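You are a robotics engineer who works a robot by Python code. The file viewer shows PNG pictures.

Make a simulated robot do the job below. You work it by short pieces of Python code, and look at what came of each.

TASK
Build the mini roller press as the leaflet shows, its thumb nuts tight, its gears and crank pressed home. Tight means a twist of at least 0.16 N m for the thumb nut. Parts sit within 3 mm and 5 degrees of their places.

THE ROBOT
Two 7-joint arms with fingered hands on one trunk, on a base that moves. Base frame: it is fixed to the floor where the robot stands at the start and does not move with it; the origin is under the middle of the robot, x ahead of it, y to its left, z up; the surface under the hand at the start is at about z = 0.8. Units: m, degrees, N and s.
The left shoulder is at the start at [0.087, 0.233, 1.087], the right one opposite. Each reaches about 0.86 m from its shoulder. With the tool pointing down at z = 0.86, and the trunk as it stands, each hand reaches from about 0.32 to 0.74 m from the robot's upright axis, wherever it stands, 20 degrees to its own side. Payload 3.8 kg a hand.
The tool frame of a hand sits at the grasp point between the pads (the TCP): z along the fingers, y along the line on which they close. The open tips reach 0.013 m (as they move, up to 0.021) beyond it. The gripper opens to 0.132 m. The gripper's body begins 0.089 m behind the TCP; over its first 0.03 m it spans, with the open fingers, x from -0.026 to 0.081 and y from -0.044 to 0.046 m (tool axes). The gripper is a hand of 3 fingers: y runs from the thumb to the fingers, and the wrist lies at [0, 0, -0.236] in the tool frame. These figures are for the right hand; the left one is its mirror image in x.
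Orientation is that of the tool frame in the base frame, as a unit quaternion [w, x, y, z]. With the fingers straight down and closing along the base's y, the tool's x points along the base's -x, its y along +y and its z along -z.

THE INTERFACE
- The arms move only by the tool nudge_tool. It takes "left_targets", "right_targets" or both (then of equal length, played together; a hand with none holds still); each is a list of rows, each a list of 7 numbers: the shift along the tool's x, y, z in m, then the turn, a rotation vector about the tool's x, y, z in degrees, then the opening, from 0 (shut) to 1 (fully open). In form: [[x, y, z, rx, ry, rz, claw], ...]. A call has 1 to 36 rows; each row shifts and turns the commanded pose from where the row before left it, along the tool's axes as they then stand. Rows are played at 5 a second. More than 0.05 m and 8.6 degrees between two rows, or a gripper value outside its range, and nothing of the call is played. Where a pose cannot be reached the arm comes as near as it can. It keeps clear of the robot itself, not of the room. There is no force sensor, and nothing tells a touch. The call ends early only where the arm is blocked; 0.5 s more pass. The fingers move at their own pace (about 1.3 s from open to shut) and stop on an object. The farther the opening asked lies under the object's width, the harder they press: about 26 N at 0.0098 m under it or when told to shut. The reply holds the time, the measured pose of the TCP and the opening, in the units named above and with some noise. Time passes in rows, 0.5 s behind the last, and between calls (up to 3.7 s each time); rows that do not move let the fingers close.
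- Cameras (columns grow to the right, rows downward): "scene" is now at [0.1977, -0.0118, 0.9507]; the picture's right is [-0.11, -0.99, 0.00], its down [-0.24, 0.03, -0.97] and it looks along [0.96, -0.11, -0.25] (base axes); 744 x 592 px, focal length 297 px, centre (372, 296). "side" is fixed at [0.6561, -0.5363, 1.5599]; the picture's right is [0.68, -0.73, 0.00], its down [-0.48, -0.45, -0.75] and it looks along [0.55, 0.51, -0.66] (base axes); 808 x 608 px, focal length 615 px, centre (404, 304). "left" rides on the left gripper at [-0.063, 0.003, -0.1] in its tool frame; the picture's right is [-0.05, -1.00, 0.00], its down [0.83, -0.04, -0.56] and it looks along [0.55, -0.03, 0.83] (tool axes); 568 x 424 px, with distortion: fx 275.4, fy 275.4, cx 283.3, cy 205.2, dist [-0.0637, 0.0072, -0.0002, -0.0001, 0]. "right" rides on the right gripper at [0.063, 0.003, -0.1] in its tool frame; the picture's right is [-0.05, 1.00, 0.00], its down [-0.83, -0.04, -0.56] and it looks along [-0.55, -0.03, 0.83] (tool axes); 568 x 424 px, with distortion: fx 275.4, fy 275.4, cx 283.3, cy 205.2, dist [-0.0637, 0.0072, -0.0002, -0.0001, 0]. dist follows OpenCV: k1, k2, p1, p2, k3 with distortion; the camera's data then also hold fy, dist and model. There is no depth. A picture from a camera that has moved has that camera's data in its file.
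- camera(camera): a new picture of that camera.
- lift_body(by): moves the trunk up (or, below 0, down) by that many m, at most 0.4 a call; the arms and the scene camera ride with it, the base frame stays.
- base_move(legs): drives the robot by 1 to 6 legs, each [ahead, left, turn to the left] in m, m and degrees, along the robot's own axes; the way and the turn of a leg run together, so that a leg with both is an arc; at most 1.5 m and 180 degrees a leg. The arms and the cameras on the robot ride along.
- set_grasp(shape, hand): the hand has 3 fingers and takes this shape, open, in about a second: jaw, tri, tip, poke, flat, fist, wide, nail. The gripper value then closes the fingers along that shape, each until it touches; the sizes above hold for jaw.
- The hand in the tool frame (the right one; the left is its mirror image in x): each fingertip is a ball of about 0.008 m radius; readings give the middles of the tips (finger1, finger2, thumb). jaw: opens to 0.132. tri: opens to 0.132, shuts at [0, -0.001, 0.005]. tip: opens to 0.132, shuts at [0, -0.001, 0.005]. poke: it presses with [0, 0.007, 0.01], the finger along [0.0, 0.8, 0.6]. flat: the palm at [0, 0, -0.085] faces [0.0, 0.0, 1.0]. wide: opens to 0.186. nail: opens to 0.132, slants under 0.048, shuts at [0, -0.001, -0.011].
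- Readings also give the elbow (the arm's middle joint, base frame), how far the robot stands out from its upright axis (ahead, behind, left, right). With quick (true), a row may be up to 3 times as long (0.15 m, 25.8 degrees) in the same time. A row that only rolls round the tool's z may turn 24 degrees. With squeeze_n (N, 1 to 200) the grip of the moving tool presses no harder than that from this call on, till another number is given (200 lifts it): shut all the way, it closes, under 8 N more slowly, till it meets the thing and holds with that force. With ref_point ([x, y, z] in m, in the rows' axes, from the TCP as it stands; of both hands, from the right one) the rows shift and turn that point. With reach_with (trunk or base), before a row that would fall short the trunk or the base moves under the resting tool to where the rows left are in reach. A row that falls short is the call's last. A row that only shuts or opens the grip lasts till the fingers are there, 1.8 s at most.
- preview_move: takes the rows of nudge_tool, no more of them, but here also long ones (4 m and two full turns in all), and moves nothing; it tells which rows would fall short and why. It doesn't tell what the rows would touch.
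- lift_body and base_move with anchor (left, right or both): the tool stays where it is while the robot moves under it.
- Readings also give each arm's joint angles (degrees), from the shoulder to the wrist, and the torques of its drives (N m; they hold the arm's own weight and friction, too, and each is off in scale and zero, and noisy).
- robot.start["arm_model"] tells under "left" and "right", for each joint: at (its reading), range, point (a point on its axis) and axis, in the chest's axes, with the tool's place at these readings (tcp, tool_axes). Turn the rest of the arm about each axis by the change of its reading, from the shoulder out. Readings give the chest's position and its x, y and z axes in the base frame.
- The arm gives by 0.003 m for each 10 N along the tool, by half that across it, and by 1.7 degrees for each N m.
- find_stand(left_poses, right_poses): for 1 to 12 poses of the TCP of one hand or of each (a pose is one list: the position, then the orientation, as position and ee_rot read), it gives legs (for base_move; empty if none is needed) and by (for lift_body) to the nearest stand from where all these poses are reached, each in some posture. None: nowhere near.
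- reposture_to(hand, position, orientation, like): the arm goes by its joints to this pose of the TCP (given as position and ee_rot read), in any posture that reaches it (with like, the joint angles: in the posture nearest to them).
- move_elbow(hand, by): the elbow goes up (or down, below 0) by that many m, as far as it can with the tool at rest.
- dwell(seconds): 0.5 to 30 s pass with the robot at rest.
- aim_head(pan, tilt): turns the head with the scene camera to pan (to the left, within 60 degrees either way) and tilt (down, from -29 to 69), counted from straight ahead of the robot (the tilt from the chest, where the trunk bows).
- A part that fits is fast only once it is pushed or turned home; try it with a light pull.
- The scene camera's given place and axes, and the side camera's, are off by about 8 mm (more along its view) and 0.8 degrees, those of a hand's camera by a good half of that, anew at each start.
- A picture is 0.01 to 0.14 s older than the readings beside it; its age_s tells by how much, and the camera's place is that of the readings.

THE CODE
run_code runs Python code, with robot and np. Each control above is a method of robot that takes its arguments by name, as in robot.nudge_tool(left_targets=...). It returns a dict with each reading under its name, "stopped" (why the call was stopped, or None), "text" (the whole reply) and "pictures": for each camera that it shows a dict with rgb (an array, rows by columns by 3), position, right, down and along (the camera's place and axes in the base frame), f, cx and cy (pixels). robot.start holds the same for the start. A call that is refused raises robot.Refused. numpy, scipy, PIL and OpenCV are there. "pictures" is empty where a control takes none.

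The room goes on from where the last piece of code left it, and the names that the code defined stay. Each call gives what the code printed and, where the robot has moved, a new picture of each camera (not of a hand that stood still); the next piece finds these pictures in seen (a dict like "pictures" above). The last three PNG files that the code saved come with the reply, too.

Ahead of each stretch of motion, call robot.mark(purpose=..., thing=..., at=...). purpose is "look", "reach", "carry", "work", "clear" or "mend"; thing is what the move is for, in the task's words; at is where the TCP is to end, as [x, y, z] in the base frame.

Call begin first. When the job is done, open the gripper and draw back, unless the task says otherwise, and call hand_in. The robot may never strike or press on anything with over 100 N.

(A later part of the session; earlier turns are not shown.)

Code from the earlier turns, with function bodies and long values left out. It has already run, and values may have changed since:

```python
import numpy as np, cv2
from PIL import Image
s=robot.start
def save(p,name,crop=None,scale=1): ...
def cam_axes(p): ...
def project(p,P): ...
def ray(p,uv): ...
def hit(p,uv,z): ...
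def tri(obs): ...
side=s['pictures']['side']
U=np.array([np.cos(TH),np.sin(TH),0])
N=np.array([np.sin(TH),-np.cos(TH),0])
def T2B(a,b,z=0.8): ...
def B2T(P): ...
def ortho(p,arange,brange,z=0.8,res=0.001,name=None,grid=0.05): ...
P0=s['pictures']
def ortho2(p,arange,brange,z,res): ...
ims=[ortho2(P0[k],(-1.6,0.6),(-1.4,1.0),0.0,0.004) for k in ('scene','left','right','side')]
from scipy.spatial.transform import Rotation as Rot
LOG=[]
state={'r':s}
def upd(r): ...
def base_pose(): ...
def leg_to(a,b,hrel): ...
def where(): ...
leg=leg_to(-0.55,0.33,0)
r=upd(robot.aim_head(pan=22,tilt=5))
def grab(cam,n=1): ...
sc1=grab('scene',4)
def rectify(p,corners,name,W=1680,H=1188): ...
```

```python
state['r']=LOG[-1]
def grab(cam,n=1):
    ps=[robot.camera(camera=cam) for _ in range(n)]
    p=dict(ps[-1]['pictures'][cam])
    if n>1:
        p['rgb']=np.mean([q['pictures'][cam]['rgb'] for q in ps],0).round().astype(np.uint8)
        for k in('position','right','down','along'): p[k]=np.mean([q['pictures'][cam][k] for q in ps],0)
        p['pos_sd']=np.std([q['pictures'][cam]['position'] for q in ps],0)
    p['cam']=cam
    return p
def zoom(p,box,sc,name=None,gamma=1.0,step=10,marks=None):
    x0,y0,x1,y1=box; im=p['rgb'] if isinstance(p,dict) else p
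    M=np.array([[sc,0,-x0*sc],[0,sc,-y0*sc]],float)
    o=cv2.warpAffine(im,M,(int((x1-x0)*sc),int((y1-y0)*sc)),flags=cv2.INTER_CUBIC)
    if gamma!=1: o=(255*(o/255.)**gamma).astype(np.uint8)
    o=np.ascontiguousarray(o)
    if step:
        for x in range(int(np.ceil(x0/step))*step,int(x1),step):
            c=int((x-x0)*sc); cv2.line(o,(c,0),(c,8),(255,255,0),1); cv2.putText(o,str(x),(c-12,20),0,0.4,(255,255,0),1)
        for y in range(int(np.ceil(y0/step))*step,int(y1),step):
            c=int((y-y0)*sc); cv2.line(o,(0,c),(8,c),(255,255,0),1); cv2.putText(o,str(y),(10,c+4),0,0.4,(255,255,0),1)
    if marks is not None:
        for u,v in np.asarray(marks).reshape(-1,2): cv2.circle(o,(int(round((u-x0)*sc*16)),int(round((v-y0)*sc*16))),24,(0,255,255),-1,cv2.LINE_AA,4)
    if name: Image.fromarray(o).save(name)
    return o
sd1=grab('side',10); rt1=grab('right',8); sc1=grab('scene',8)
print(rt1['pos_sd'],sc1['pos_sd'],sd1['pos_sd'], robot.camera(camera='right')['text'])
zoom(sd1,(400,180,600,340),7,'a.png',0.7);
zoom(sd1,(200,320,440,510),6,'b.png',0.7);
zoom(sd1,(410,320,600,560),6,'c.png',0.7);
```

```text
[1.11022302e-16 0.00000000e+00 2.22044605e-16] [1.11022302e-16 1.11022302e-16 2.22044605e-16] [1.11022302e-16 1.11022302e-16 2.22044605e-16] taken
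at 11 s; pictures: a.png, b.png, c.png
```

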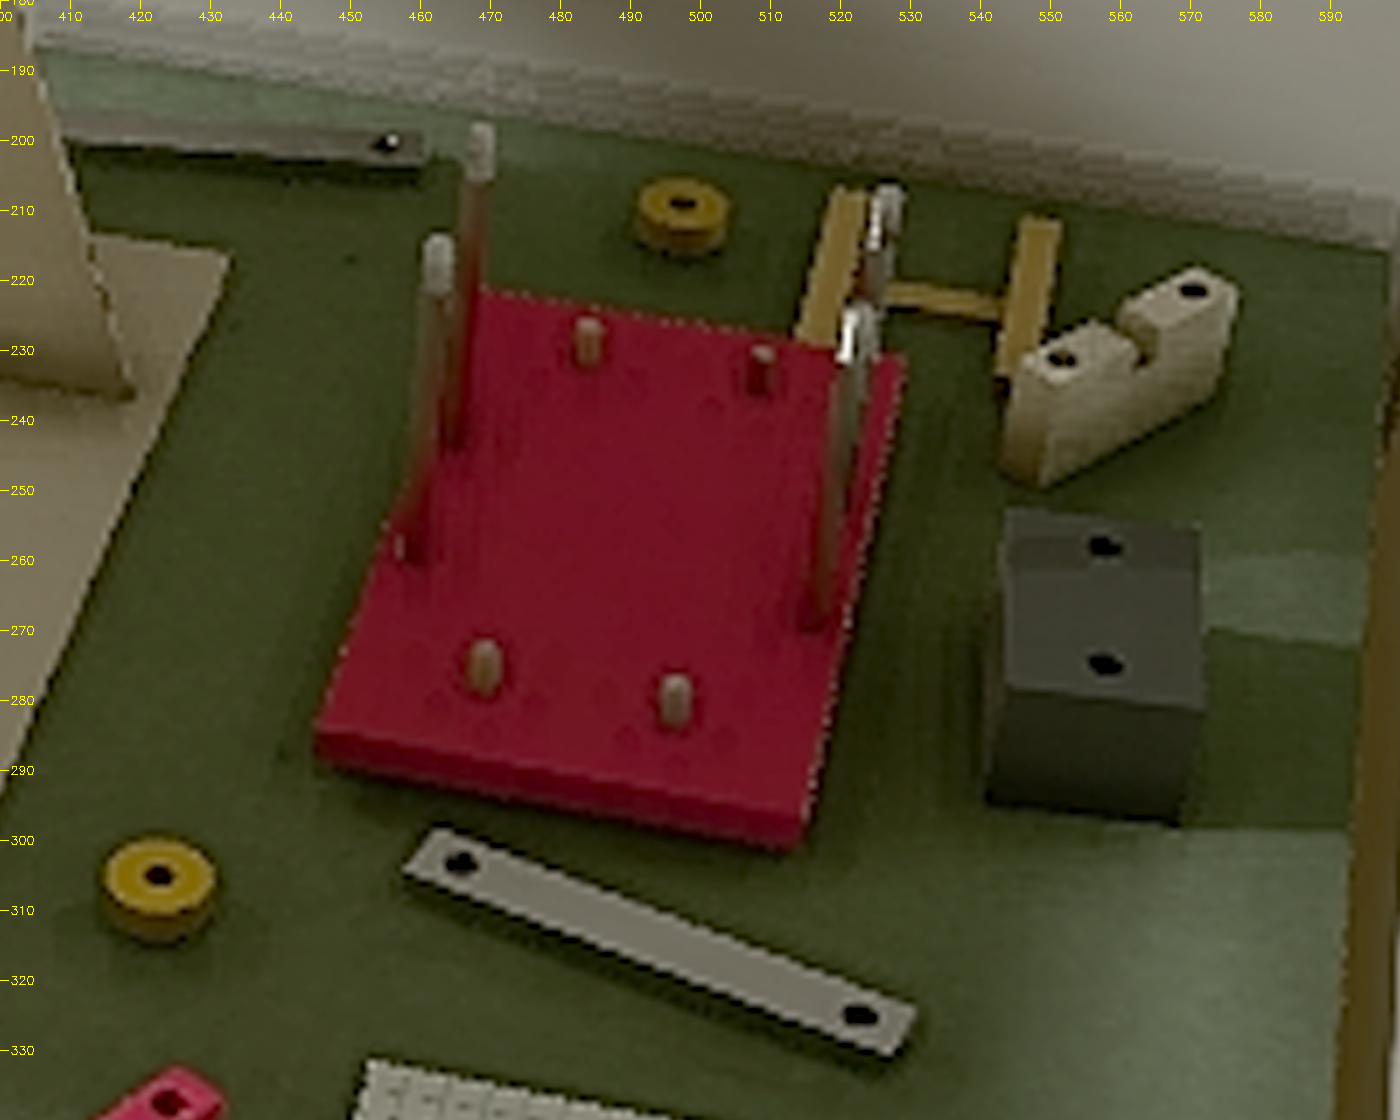

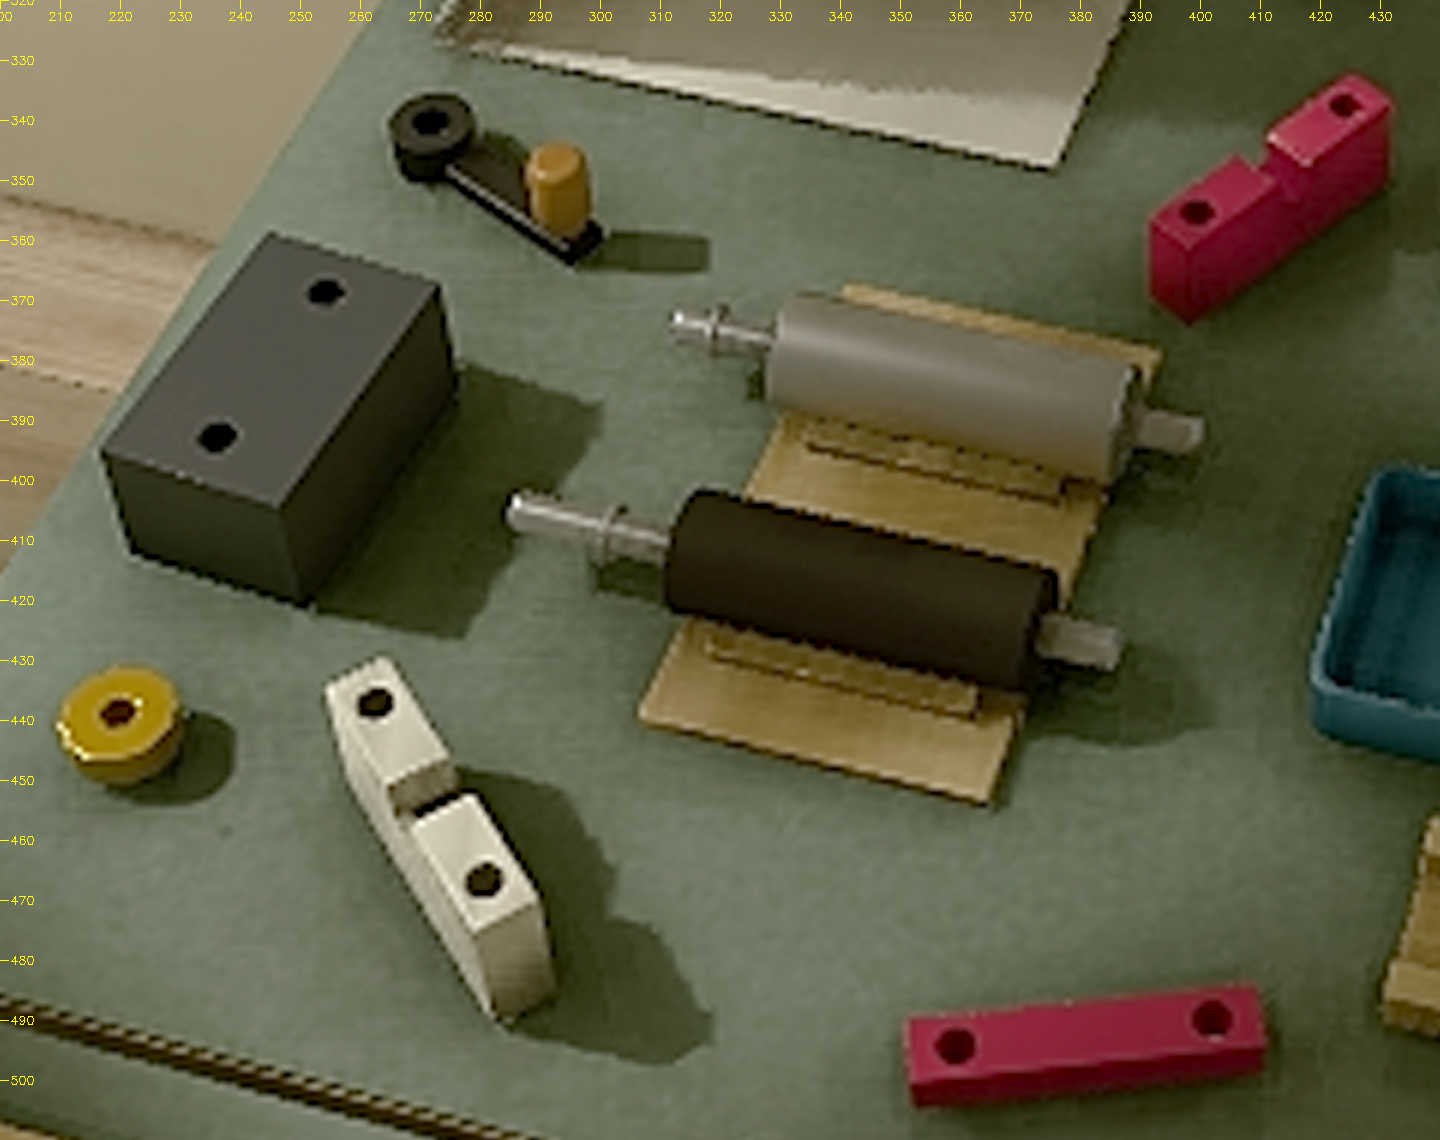

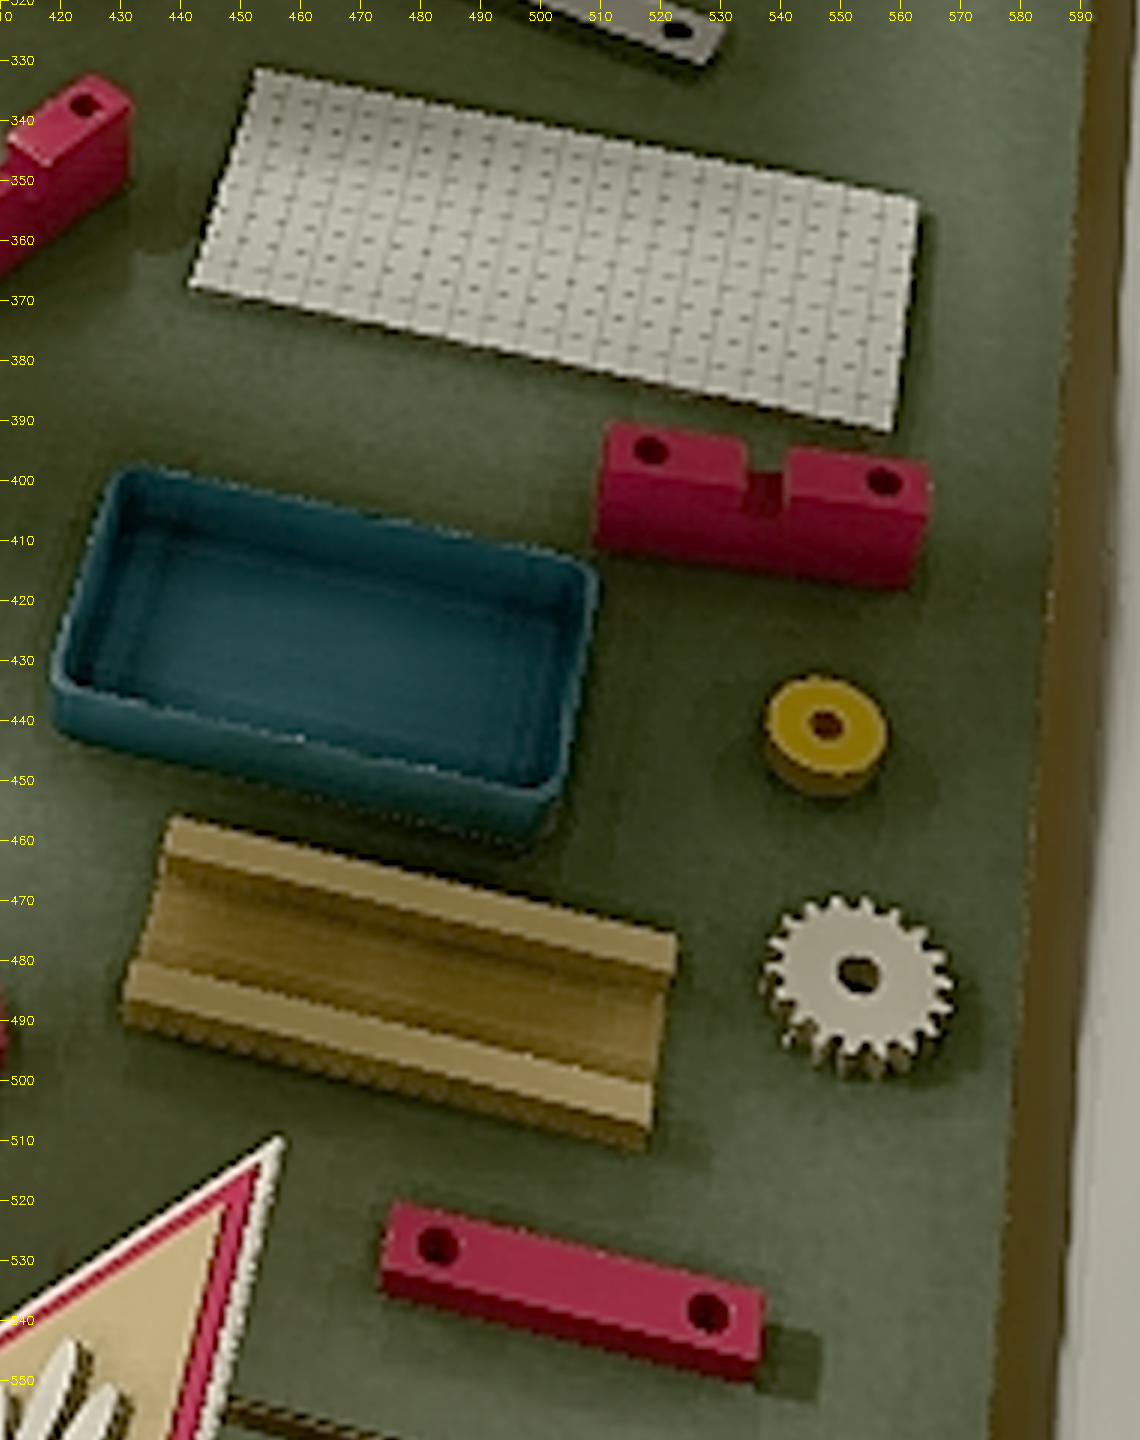

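```python
zoom(sc1,(520,310,744,450),7,'a.png',0.7);
zoom(rt1,(180,160,420,370),6,'b.png',0.8);
A=zoom(sc1,(230,0,470,140),5,None,0.6); B=zoom(sd1,(0,0,240,260),5,None,0.6)
Image.fromarray(np.vstack([A,B])).save('c.png')
```

```text
at 11 s; pictures: a.png, b.png, c.png
```

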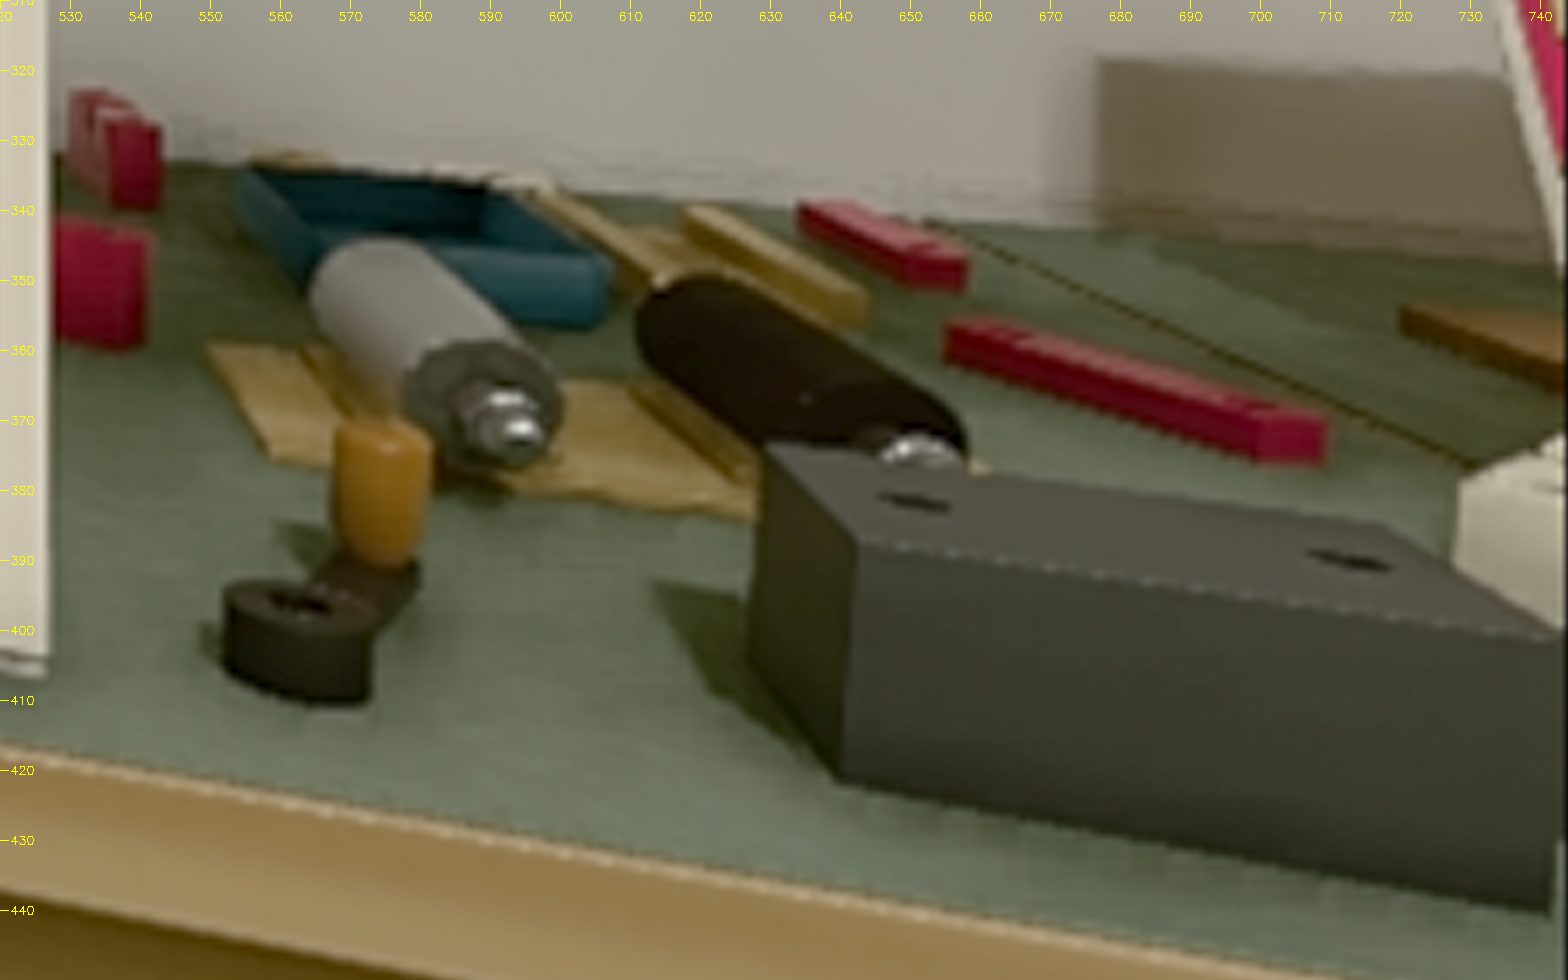

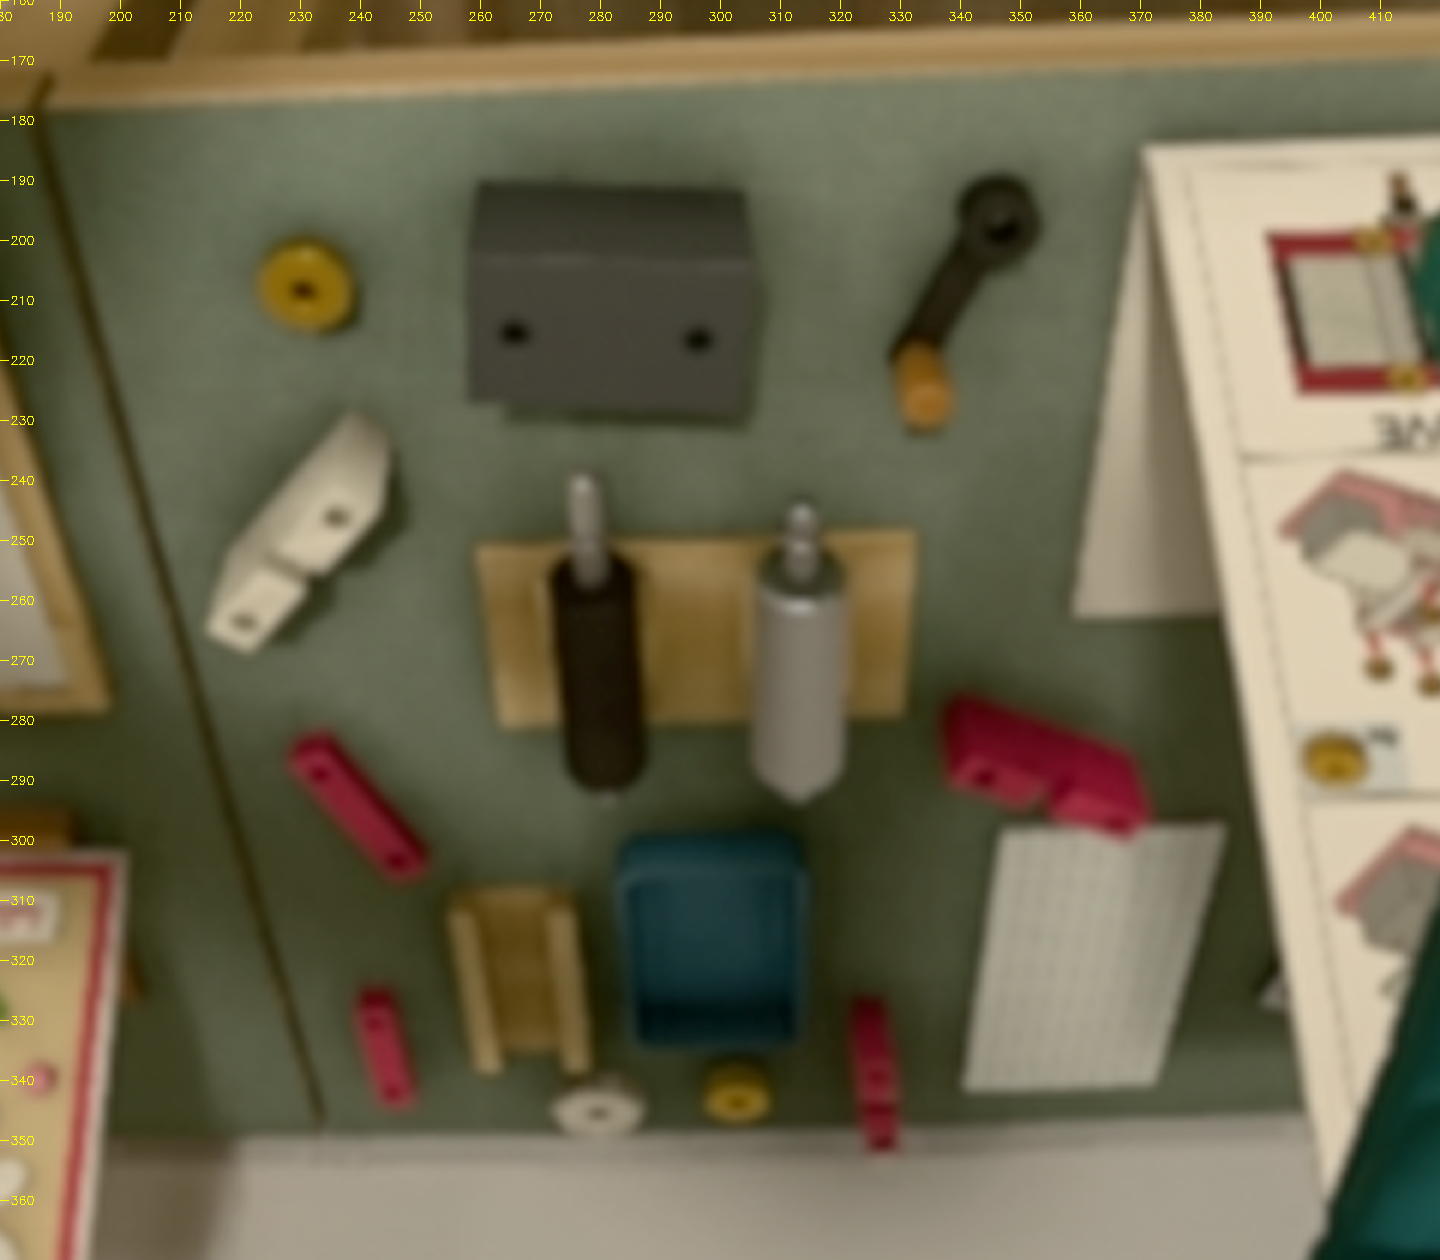

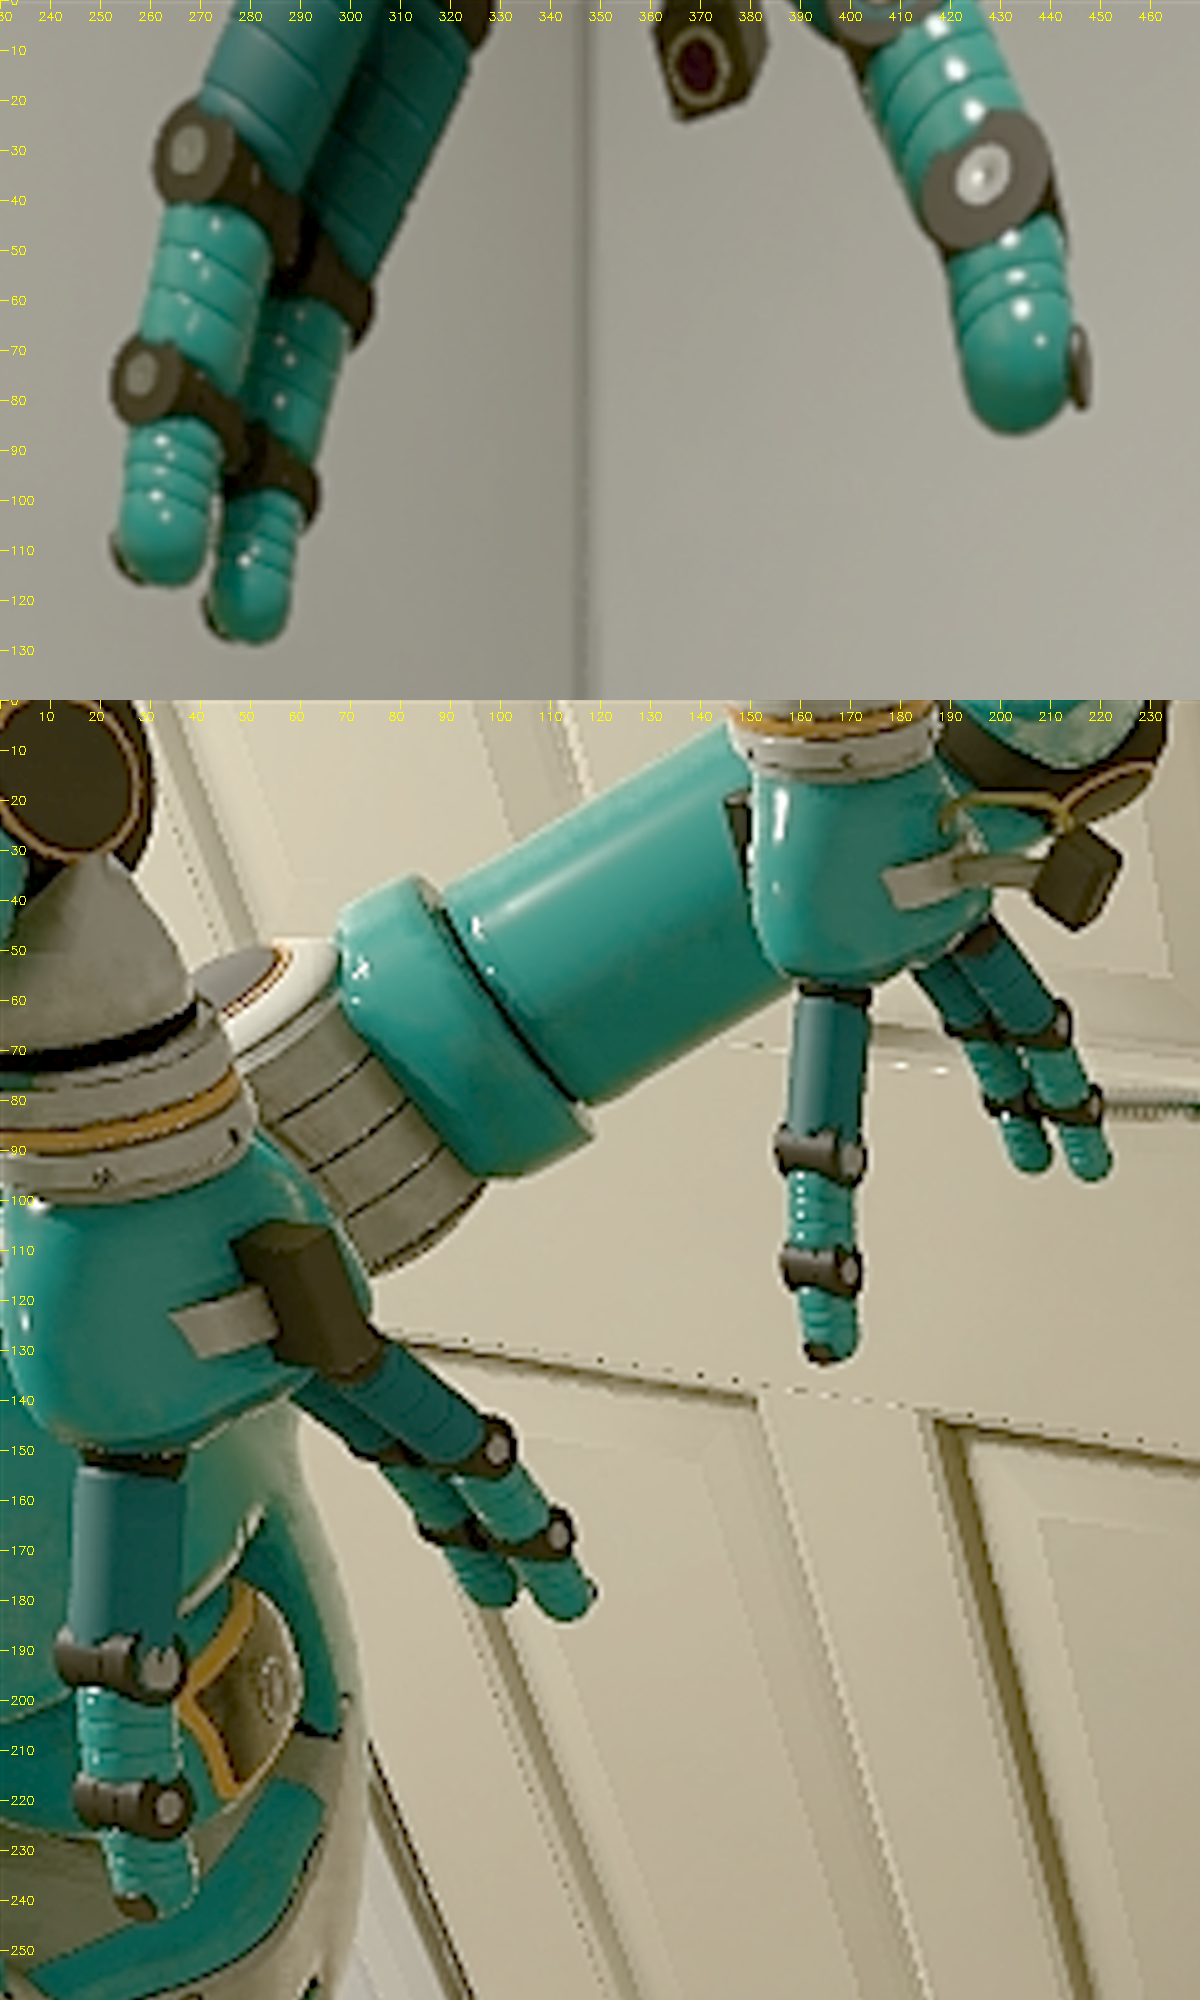

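```python
from scipy.optimize import least_squares
def q2R(q): return Rot.from_quat([q[1],q[2],q[3],q[0]]).as_matrix()
def R2q(R): q=Rot.from_matrix(R).as_quat(); return [float(q[3]),float(q[0]),float(q[1]),float(q[2])]
def tips(r,h): return np.array(r[h+'_position'])+np.array(r[h+'_fingertips'])@q2R(r[h+'_ee_rot']).T
CAL={c:np.zeros(6) for c in('side','scene','left','right')}
def corr(p,x=None,ex=None):
    if x is None: x=CAL[p['cam']]
    if ex is not None: x=x+ex
    A=cam_axes(p); u,_,vt=np.linalg.svd(A); A=u@vt
    q=dict(p); q['position']=np.asarray(p['position'])+x[:3]@A
    A2=Rot.from_rotvec(x[3:]).as_matrix().T@A
    q['right'],q['down'],q['along']=A2; return q
PIC={'sd1':sd1,'sc1':sc1,'rt1':rt1}
OBS=[]   # (pic, point, uv, sigma)
ZG={}    # point -> z group
KNOWN={} # point -> (xyz, sigma)
def ob(pt,zg=None,sig=0.4,**kw):
    for k,uv in kw.items(): OBS.append((k,pt,np.array(uv,float),sig))
    if zg: ZG[pt]=zg
r1=LOG[-1]; tl=tips(r1,'left'); tr=tips(r1,'right')
for n,P in zip(['lf1','lf2','lth'],tl): KNOWN[n]=(P,0.001)
for n,P in zip(['rf1','rf2','rth'],tr): KNOWN[n]=(P,0.001)
ob('lf1',sc1=(280.6,121),sd1=(217.6,92),sig=0.7); ob('lf2',sc1=(262.6,108.8),sd1=(205.6,90),sig=0.7); ob('lth',sc1=(432.6,76),sd1=(165.6,127),sig=0.7)
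ob('rf1',sd1=(97.6,176),sig=0.8); ob('rf2',sd1=(113,178.4),sig=0.8); ob('rth',sd1=(30,236),sig=0.8)
ob('nut1','nut',sd1=(219.7,438.7),rt1=(230.7,208.3))
ob('nut2','nut',sd1=(547.7,440.7),rt1=(302.8,343.7))
ob('dk1a','dk',sd1=(236.2,392.8),rt1=(265.7,215.5),sc1=(712.9,390)); ob('dk1b','dk',sd1=(254.2,368.7),rt1=(296.5,216.5),sc1=(650.4,381.7))
ob('dk1_fl','dk',sd1=(245,358.8),sc1=(642.9,387.6),rt1=(305.8,203.7),sig=0.6); ob('dk1_bl','dk',sd1=(273.3,367.7),sc1=(628.9,373.3),sig=0.6)
ob('dk1_br','dk',sd1=(246.3,404.2),sc1=(717.1,384.9),rt1=(258.3,227),sig=0.6); ob('dk1_fr','dk',sd1=(217,395.3),rt1=(258.3,202.8),sig=0.6)
ob('dk1_fr0','table',sd1=(221.8,412),rt1=(260,190.5),sig=0.6); ob('dk1_fl0','table',sc1=(640,421.4),rt1=(303.7,192),sig=0.6)
ob('crank_hub',sd1=(271.7,340.3),sc1=(562.9,396.1),rt1=(347,198.2))
ob('wh1a','wh',sd1=(262.3,437.2),rt1=(236,246)); ob('wh1b','wh',sd1=(280.7,466.7),rt1=(220.7,263.7))
ob('cap1a','cap',sd1=(359.2,494.3),rt1=(233.2,288.8)); ob('cap1b','cap',sd1=(402,489.8),rt1=(246.2,303.2))
ob('cap2a','cap',sd1=(482.8,527.7),rt1=(242.5,330.3)); ob('cap2b','cap',sd1=(527.8,538.7),rt1=(245.5,341.7))
ob('rd1a','rd',sd1=(399.5,355.3),rt1=(344.2,289.5)); ob('rd1b','rd',sd1=(424.2,337.5),rt1=(366.2,297))
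ob('rd2a','rd',sd1=(518.5,395),rt1=(326.2,339.5)); ob('rd2b','rd',sd1=(557.3,400.3),rt1=(326.8,350.5))
ob('gearw',sd1=(553,482.2),rt1=(279.7,345.5))
ob('bed_fl','bed',sd1=(452.7,331.3),rt1=(384.3,297.3),sig=0.6); ob('bed_fr','bed',sd1=(441.5,367.7),rt1=(347.2,298.2),sig=0.6)
ob('bed_bl','bed',sd1=(563.3,353.8),rt1=(372.3,340.7),sig=0.6); ob('bed_br','bed',sd1=(558.8,392),rt1=(340.3,341.8),sig=0.6)
ob('lf_foot',sd1=(375.8,348.3),rt1=(359,262.8),sig=0.7)
PT={}; ZV={}; EX={}
def bundle(verbose=True,show=None):
    pts=sorted({o[1] for o in OBS}); pics=sorted({o[0] for o in OBS}); gs=sorted(set(ZG[p] for p in pts if p in ZG)); cams=list(CAL)
    x0=[CAL[c] for c in cams]+[EX.get(k,np.zeros(6)) for k in pics]
    for p in pts:
        if p not in PT:
            os_=[(corr(PIC[o[0]]),o[2]) for o in OBS if o[1]==p]
            PT[p]=KNOWN[p][0] if p in KNOWN else (tri(os_)[0] if len(os_)>1 else hit(os_[0][0],os_[0][1],ZV.get(ZG.get(p),0.81)))
        x0.append(PT[p])
    x0.append([np.mean([PT[p][2] for p in pts if ZG.get(p)==g]) for g in gs]); x0=np.concatenate(x0)
    nc,npc=len(cams)*6,len(pics)*6; pi={p:i for i,p in enumerate(pts)}
    by={k:[o for o in OBS if o[0]==k] for k in pics}
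    idx={k:np.array([pi[o[1]] for o in by[k]]) for k in pics}; uv={k:np.array([o[2] for o in by[k]]) for k in pics}; sg={k:np.array([o[3] for o in by[k]]) for k in pics}
    def un(x): return {c:x[6*i:6*i+6] for i,c in enumerate(cams)},{k:x[nc+6*i:nc+6*i+6] for i,k in enumerate(pics)},x[nc+npc:nc+npc+3*len(pts)].reshape(-1,3),dict(zip(gs,x[nc+npc+3*len(pts):]))
    def res(x):
        C,E,X,G=un(x); R=[]
        for k in pics: R.append(((project(corr(PIC[k],C[PIC[k]['cam']],E[k]),X[idx[k]])-uv[k])/sg[k][:,None]).ravel())
        for c in cams:
            f=1 if c in('side','scene') else 0.55
            R.append(C[c]/(f*np.array([0.006,0.006,0.01,0.01,0.01,0.01])))
        for k in pics:
            f={'side':1e-2,'scene':2,'left':1,'right':1}[PIC[k]['cam']]*PIC[k].get('loose',1)
            R.append(E[k]/(f*np.array([0.0005]*3+[0.0012]*3)))
        for p in pts:
            if p in KNOWN: R.append((X[pi[p]]-KNOWN[p][0])/KNOWN[p][1])
            if p in ZG: R.append([(X[pi[p],2]-G[ZG[p]])/0.0002])
        for (p,q,d,sd) in DIST:
            if p in pi and q in pi: R.append([(np.linalg.norm(X[pi[p]]-X[pi[q]])-d)/sd])
        return np.concatenate(R)
    so=least_squares(res,x0,x_scale=0.001,loss='soft_l1',f_scale=2.0)
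    C,E,X,G=un(so.x); CAL.update({c:C[c].copy() for c in cams}); EX.update(E); ZV.update(G)
    for p in pts: PT[p]=X[pi[p]].copy()
    cov=np.linalg.pinv(so.jac.T@so.jac); sd=np.sqrt(np.diag(cov))
    if verbose:
        for i,c in enumerate(cams): print(c,(C[c][:3]*1000).round(1),np.degrees(C[c][3:]).round(2),'sd',(sd[6*i:6*i+3]*1000).round(1),np.degrees(sd[6*i+3:6*i+6]).round(2))
        print({g:round(v,4) for g,v in G.items()})
        for k in pics:
            e=project(corr(PIC[k],None,E[k]),X[idx[k]])-uv[k]; bad=[(o[1],d.round(1)) for o,d in zip(by[k],e) if np.hypot(*d)>3*o[3]]
            print(k,'rms %.2f'%np.sqrt((e**2).mean()),'ex',(E[k][:3]*1000).round(1),np.degrees(E[k][3:]).round(2),bad)
        for p in pts:
            if show is None or any(p.startswith(t) for t in show): print(p,B2T(PT[p]).round(4),(sd[nc+npc+3*pi[p]:nc+npc+3*pi[p]+3]*1000).round(1))
DIST=[]
bundle()
for a,b in [('dk1a','dk1b'),('wh1a','wh1b'),('cap1a','cap1b'),('cap2a','cap2b'),('rd1a','rd1b'),('rd2a','rd2b'),('bed_fl','bed_fr'),('bed_bl','bed_br'),('bed_fl','bed_bl'),('bed_fr','bed_br'),('dk1_fl','dk1_fr'),('dk1_fl','dk1_bl')]: print(a,b,round(np.linalg.norm(PT[a]-PT[b]),4))
```

```text
side [-1.7  3.5  6.6] [-0.38  0.73 -0.11] sd [4.4 3.4 4.4] [0.18 0.22 0.18]
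scene [ 5.1 -1.7 -9.8] [ 0.15 -0.56 -0.27] sd [2.  2.7 1.7] [0.4  0.29 0.27]
left [-0.  0. -0.] [ 0.  0. -0.] sd [3.3 3.3 5.5] [0.32 0.32 0.32]
right [ 1.9  0.9 -1.6] [-0.27 -0.05 -0.16] sd [2.1 2.2 2.1] [0.16 0.23 0.21]
{'bed': np.float64(0.8046), 'cap': np.float64(0.8097), 'dk': np.float64(0.8406), 'nut': np.float64(0.8129), 'rd': np.float64(0.8311), 'table': np.float64(0.8), 'wh': np.float64(0.8372)}
rt1 rms 0.18 ex [ 0.  0. -0.] [-0.01 -0.   -0.01] []
sc1 rms 0.16 ex [ 0.1 -0.  -0.1] [ 0.01 -0.03 -0.02] []
sd1 rms 0.16 ex [-0.  0.  0.] [-0.  0. -0.] []
bed_bl [0.5385 0.3877 0.8046] [3.8 3.  2.5]
bed_br [0.538  0.2994 0.8046] [3.6 3.1 2.5]
bed_fl [0.3471 0.3894 0.8046] [2.9 2.5 2.4]
bed_fr [0.3467 0.3003 0.8046] [2.7 2.6 2.4]
cap1a [0.2918 0.0384 0.8097] [2.  2.9 2.4]
cap1b [0.3456 0.0609 0.8097] [2.1 3.  2.4]
cap2a [0.4611 0.036  0.8097] [2.5 3.4 2.4]
cap2b [0.519  0.0365 0.8097] [2.8 3.6 2.4]
crank_hub [0.057  0.2742 0.8137] [1.4 1.9 1.9]
dk1_bl [0.0996 0.1957 0.8406] [1.4 2.3 2. ]
dk1_br [0.0917 0.1173 0.8406] [1.5 2.3 2. ]
dk1_fl [0.0477 0.2003 0.8406] [1.3 2.1 2. ]
dk1_fl0 [0.0492 0.1996 0.8   ] [1.4 2.4 2.1]
dk1_fr [0.0418 0.1218 0.8406] [1.5 2.3 2. ]
dk1_fr0 [0.0418 0.1219 0.8   ] [1.5 2.3 2.2]
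dk1a [0.0677 0.1326 0.8407] [1.4 2.2 2. ]
dk1b [0.0722 0.1846 0.8407] [1.3 2.1 2. ]
gearw [0.5431 0.1296 0.8082] [3.1 3.4 2.6]
lf1 [-0.1305  0.553   1.1126] [0.8 0.8 0.8]
lf2 [-0.1541  0.5532  1.1128] [0.8 0.8 0.7]
lf_foot [0.2291 0.3156 0.8022] [2.4 2.4 2.7]
lth [-0.1424  0.4049  1.1121] [0.8 0.9 0.7]
nut1 [0.0691 0.068  0.8129] [1.5 2.4 2.2]
nut2 [0.529  0.194  0.8128] [3.2 3.2 2.2]
rd1a [0.2796 0.2836 0.8311] [2.2 2.3 2.2]
rd1b [0.3083 0.3346 0.8311] [2.4 2.3 2.2]
rd2a [0.4766 0.2531 0.8311] [3.  2.9 2.2]
rd2b [0.5343 0.2582 0.8311] [3.3 3.1 2.2]
rf1 [-0.1549  0.247   1.1094] [0.8 0.9 0.8]
rf2 [-0.1301  0.2473  1.1093] [0.8 0.9 0.8]
rth [-0.1424  0.0971  1.1097] [0.9 1.  0.9]
wh1a [0.1381 0.0715 0.8372] [1.5 2.4 2.2]
wh1b [0.1829 0.0341 0.8372] [1.6 2.6 2.2]
dk1a dk1b 0.0522
wh1a wh1b 0.0583
cap1a cap1b 0.0583
cap2a cap2b 0.058
rd1a rd1b 0.0585
rd2a rd2b 0.058
bed_fl bed_fr 0.0891
bed_bl bed_br 0.0883
bed_fl bed_bl 0.1914
bed_fr bed_br 0.1913
dk1_fl dk1_fr 0.0787
dk1_fl dk1_bl 0.0521
at 11 s; pictures: none, as the robot has not moved
```

```python
def C(k): return corr(PIC[k],None,EX.get(k))
def hT(k,uv,z): return B2T(hit(C(k),uv,z)).round(4)
def Z7(x,y): return (400+x/7,180+y/7)
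def vert(k,uv0,z0,uv1):
    P=hit(C(k),uv0,z0); zs=np.linspace(z0-0.05,z0+0.4,4501); Q=np.tile(P,(len(zs),1)); Q[:,2]=zs
    e=np.linalg.norm(project(C(k),Q)-np.array(uv1),axis=1); return B2T(P).round(4),round(zs[e.argmin()],4),round(e.min(),2)
print('base corner',vert('sd1',Z7(316,760),0.8,Z7(316,722)),vert('sd1',Z7(800,853),0.8,Z7(805,812)))
zb=0.812
for n,xy in dict(fr=(316,722),br=(805,812),bl=(907,355),fl=(478,290)).items(): print(n,hT('sd1',Z7(*xy),zb))
print('posts',vert('sd1',Z7(410,552),zb,Z7(439,240)),vert('sd1',Z7(452,438),zb,Z7(481,128)),vert('sd1',Z7(812,620),zb,Z7(860,310)))
print('pegs',vert('sd1',Z7(484,684),zb,Z7(486,647)),vert('sd1',Z7(674,717),zb,Z7(677,682)),vert('sd1',Z7(587,357),zb,Z7(590,323)),vert('sd1',Z7(760,386),zb,Z7(764,352)))
print('tie1',hT('sd1',Z7(461,863),0.805),hT('sd1',Z7(860,1015),0.805),'tie2',hT('sd1',Z7(385,144),0.805))
print('nut3',hT('sd1',Z7(159,876),0.8125),'nut4',hT('sd1',Z7(683,204),0.8125))
print('wh2',hT('sd1',Z7(1062,359),0.837),hT('sd1',Z7(1193,290),0.837),'dk2',hT('sd1',Z7(1105,664),0.8406),hT('sd1',Z7(1105,546),0.8406))
print('H',[hT('sd1',Z7(*xy),0.81) for xy in [(835,188),(1062,218),(1000,375),(795,342)]])
print('table corners',[hT('sd1',uv,0.8) for uv in[(360,181),(163,477),(573,585),(598,215)]])
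print('leaflet foot',[hT('sd1',uv,0.802) for uv in[(273,326),(376,348),(433,217)]])
print('lf top',[ (B2T(x).round(3),r) for x,r in [tri([(C('sd1'),(418,100)),(C('sc1'),(310,226))]),tri([(C('rt1'),(403,381)),(C('sc1'),(527,214))])]])
print('lf bottom',hT('sc1',(265,363),0.803),hT('sc1',(528,403),0.803),'brass',hT('sc1',(255,353),0.804))
def hitplane(k,uv,axis,val):
    p=C(k); d=ray(p,uv); o=B2T(np.asarray(p['position'])); dd=np.array([d@N,d@U,d[2]]); return (o+dd*(val-o[axis])/dd[axis]).round(3)
print('belly',[hitplane('sd1',uv,1,0.324) for uv in[(61,198),(72,215),(70,250),(60,275),(40,300),(20,320)]])
print('far wall',hT('sc1',(300,575),0),hT('sc1',(400,543),0),hT('sc1',(500,582),0))
print('handle',tri([(C('sd1'),(268,82)),(C('sc1'),(60,222))]),B2T(tri([(C('sd1'),(268,82)),(C('sc1'),(60,222))])[0]))
zoom(sc1,(190,320,330,400),10,'a.png',0.7);
ortho(C('sd1'),(-0.05,0.62),(-0.1,0.9),0.8,0.0007,'b.png');
```

```text
base corner (array([0.3081, 0.5053, 0.8   ]), np.float64(0.8133), np.float64(0.38)) (array([0.4404, 0.5032, 0.8   ]), np.float64(0.8143), np.float64(0.28))
fr [0.3071 0.5068 0.812 ]
br [0.4398 0.5059 0.812 ]
bl [0.4411 0.7264 0.812 ]
fl [0.3099 0.7248 0.812 ]
posts (array([0.3164, 0.5885, 0.812 ]), np.float64(0.9168), np.float64(0.31)) (array([0.3172, 0.6462, 0.812 ]), np.float64(0.9175), np.float64(0.07)) (array([0.4307, 0.5888, 0.812 ]), np.float64(0.9154), np.float64(0.46))
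pegs (array([0.3478, 0.5355, 0.812 ]), np.float64(0.8249), np.float64(0.26)) (array([0.4002, 0.5357, 0.812 ]), np.float64(0.8241), np.float64(0.27)) (array([0.3483, 0.6984, 0.812 ]), np.float64(0.8242), np.float64(0.13)) (array([0.4007, 0.6978, 0.812 ]), np.float64(0.8242), np.float64(0.15))
tie1 [0.355  0.4687 0.805 ] [0.4636 0.4391 0.805 ] tie2 [0.2634 0.8102 0.805 ]
nut3 [0.2816 0.4335 0.8125] nut4 [0.3632 0.7899 0.8125]
wh2 [0.4857 0.6995 0.837 ] [0.5201 0.7468 0.837 ] dk2 [0.5093 0.5539 0.8406] [0.505  0.6065 0.8406]
H [array([0.4081, 0.8167, 0.81  ]), array([0.4795, 0.8193, 0.81  ]), array([0.4693, 0.7266, 0.81  ]), array([0.4075, 0.7269, 0.81  ])]
table corners [array([0.0259, 0.8404, 0.8   ]), array([ 0.0172, -0.0041,  0.8   ]), array([ 0.5803, -0.0031,  0.8   ]), array([0.5805, 0.8485, 0.8   ])]
leaflet foot [array([0.0378, 0.3182, 0.802 ]), array([0.229 , 0.3161, 0.802 ]), array([0.2299, 0.7352, 0.802 ])]
lf top [(array([0.188, 0.737, 1.065]), [array([-0.4, -1.7]), array([0.7, 1.3])]), (array([0.18 , 0.314, 1.062]), [array([1.7, 0.9]), array([1.2, 0.8])])]
lf bottom [0.0397 0.7384 0.803 ] [0.0442 0.3141 0.803 ] brass [0.0802 0.8013 0.804 ]
belly [array([-0.322,  0.324,  0.999]), array([-0.313,  0.324,  0.966]), array([-0.35 ,  0.324,  0.885]), array([-0.4  ,  0.324,  0.816]), array([-0.482,  0.324,  0.734]), array([-0.566,  0.324,  0.657])]
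far wall [0.3459 0.9029 0.    ] [ 0.5787  0.6423 -0.    ] [0.5729 0.3132 0.    ]
handle (array([1.44824995, 0.59730487, 1.02204948]), [array([-1.3, -2.2]), array([3.5, 4. ])]) [-0.18096826  0.83647006  1.02204948]
at 11 s; pictures: a.png, b.png
```

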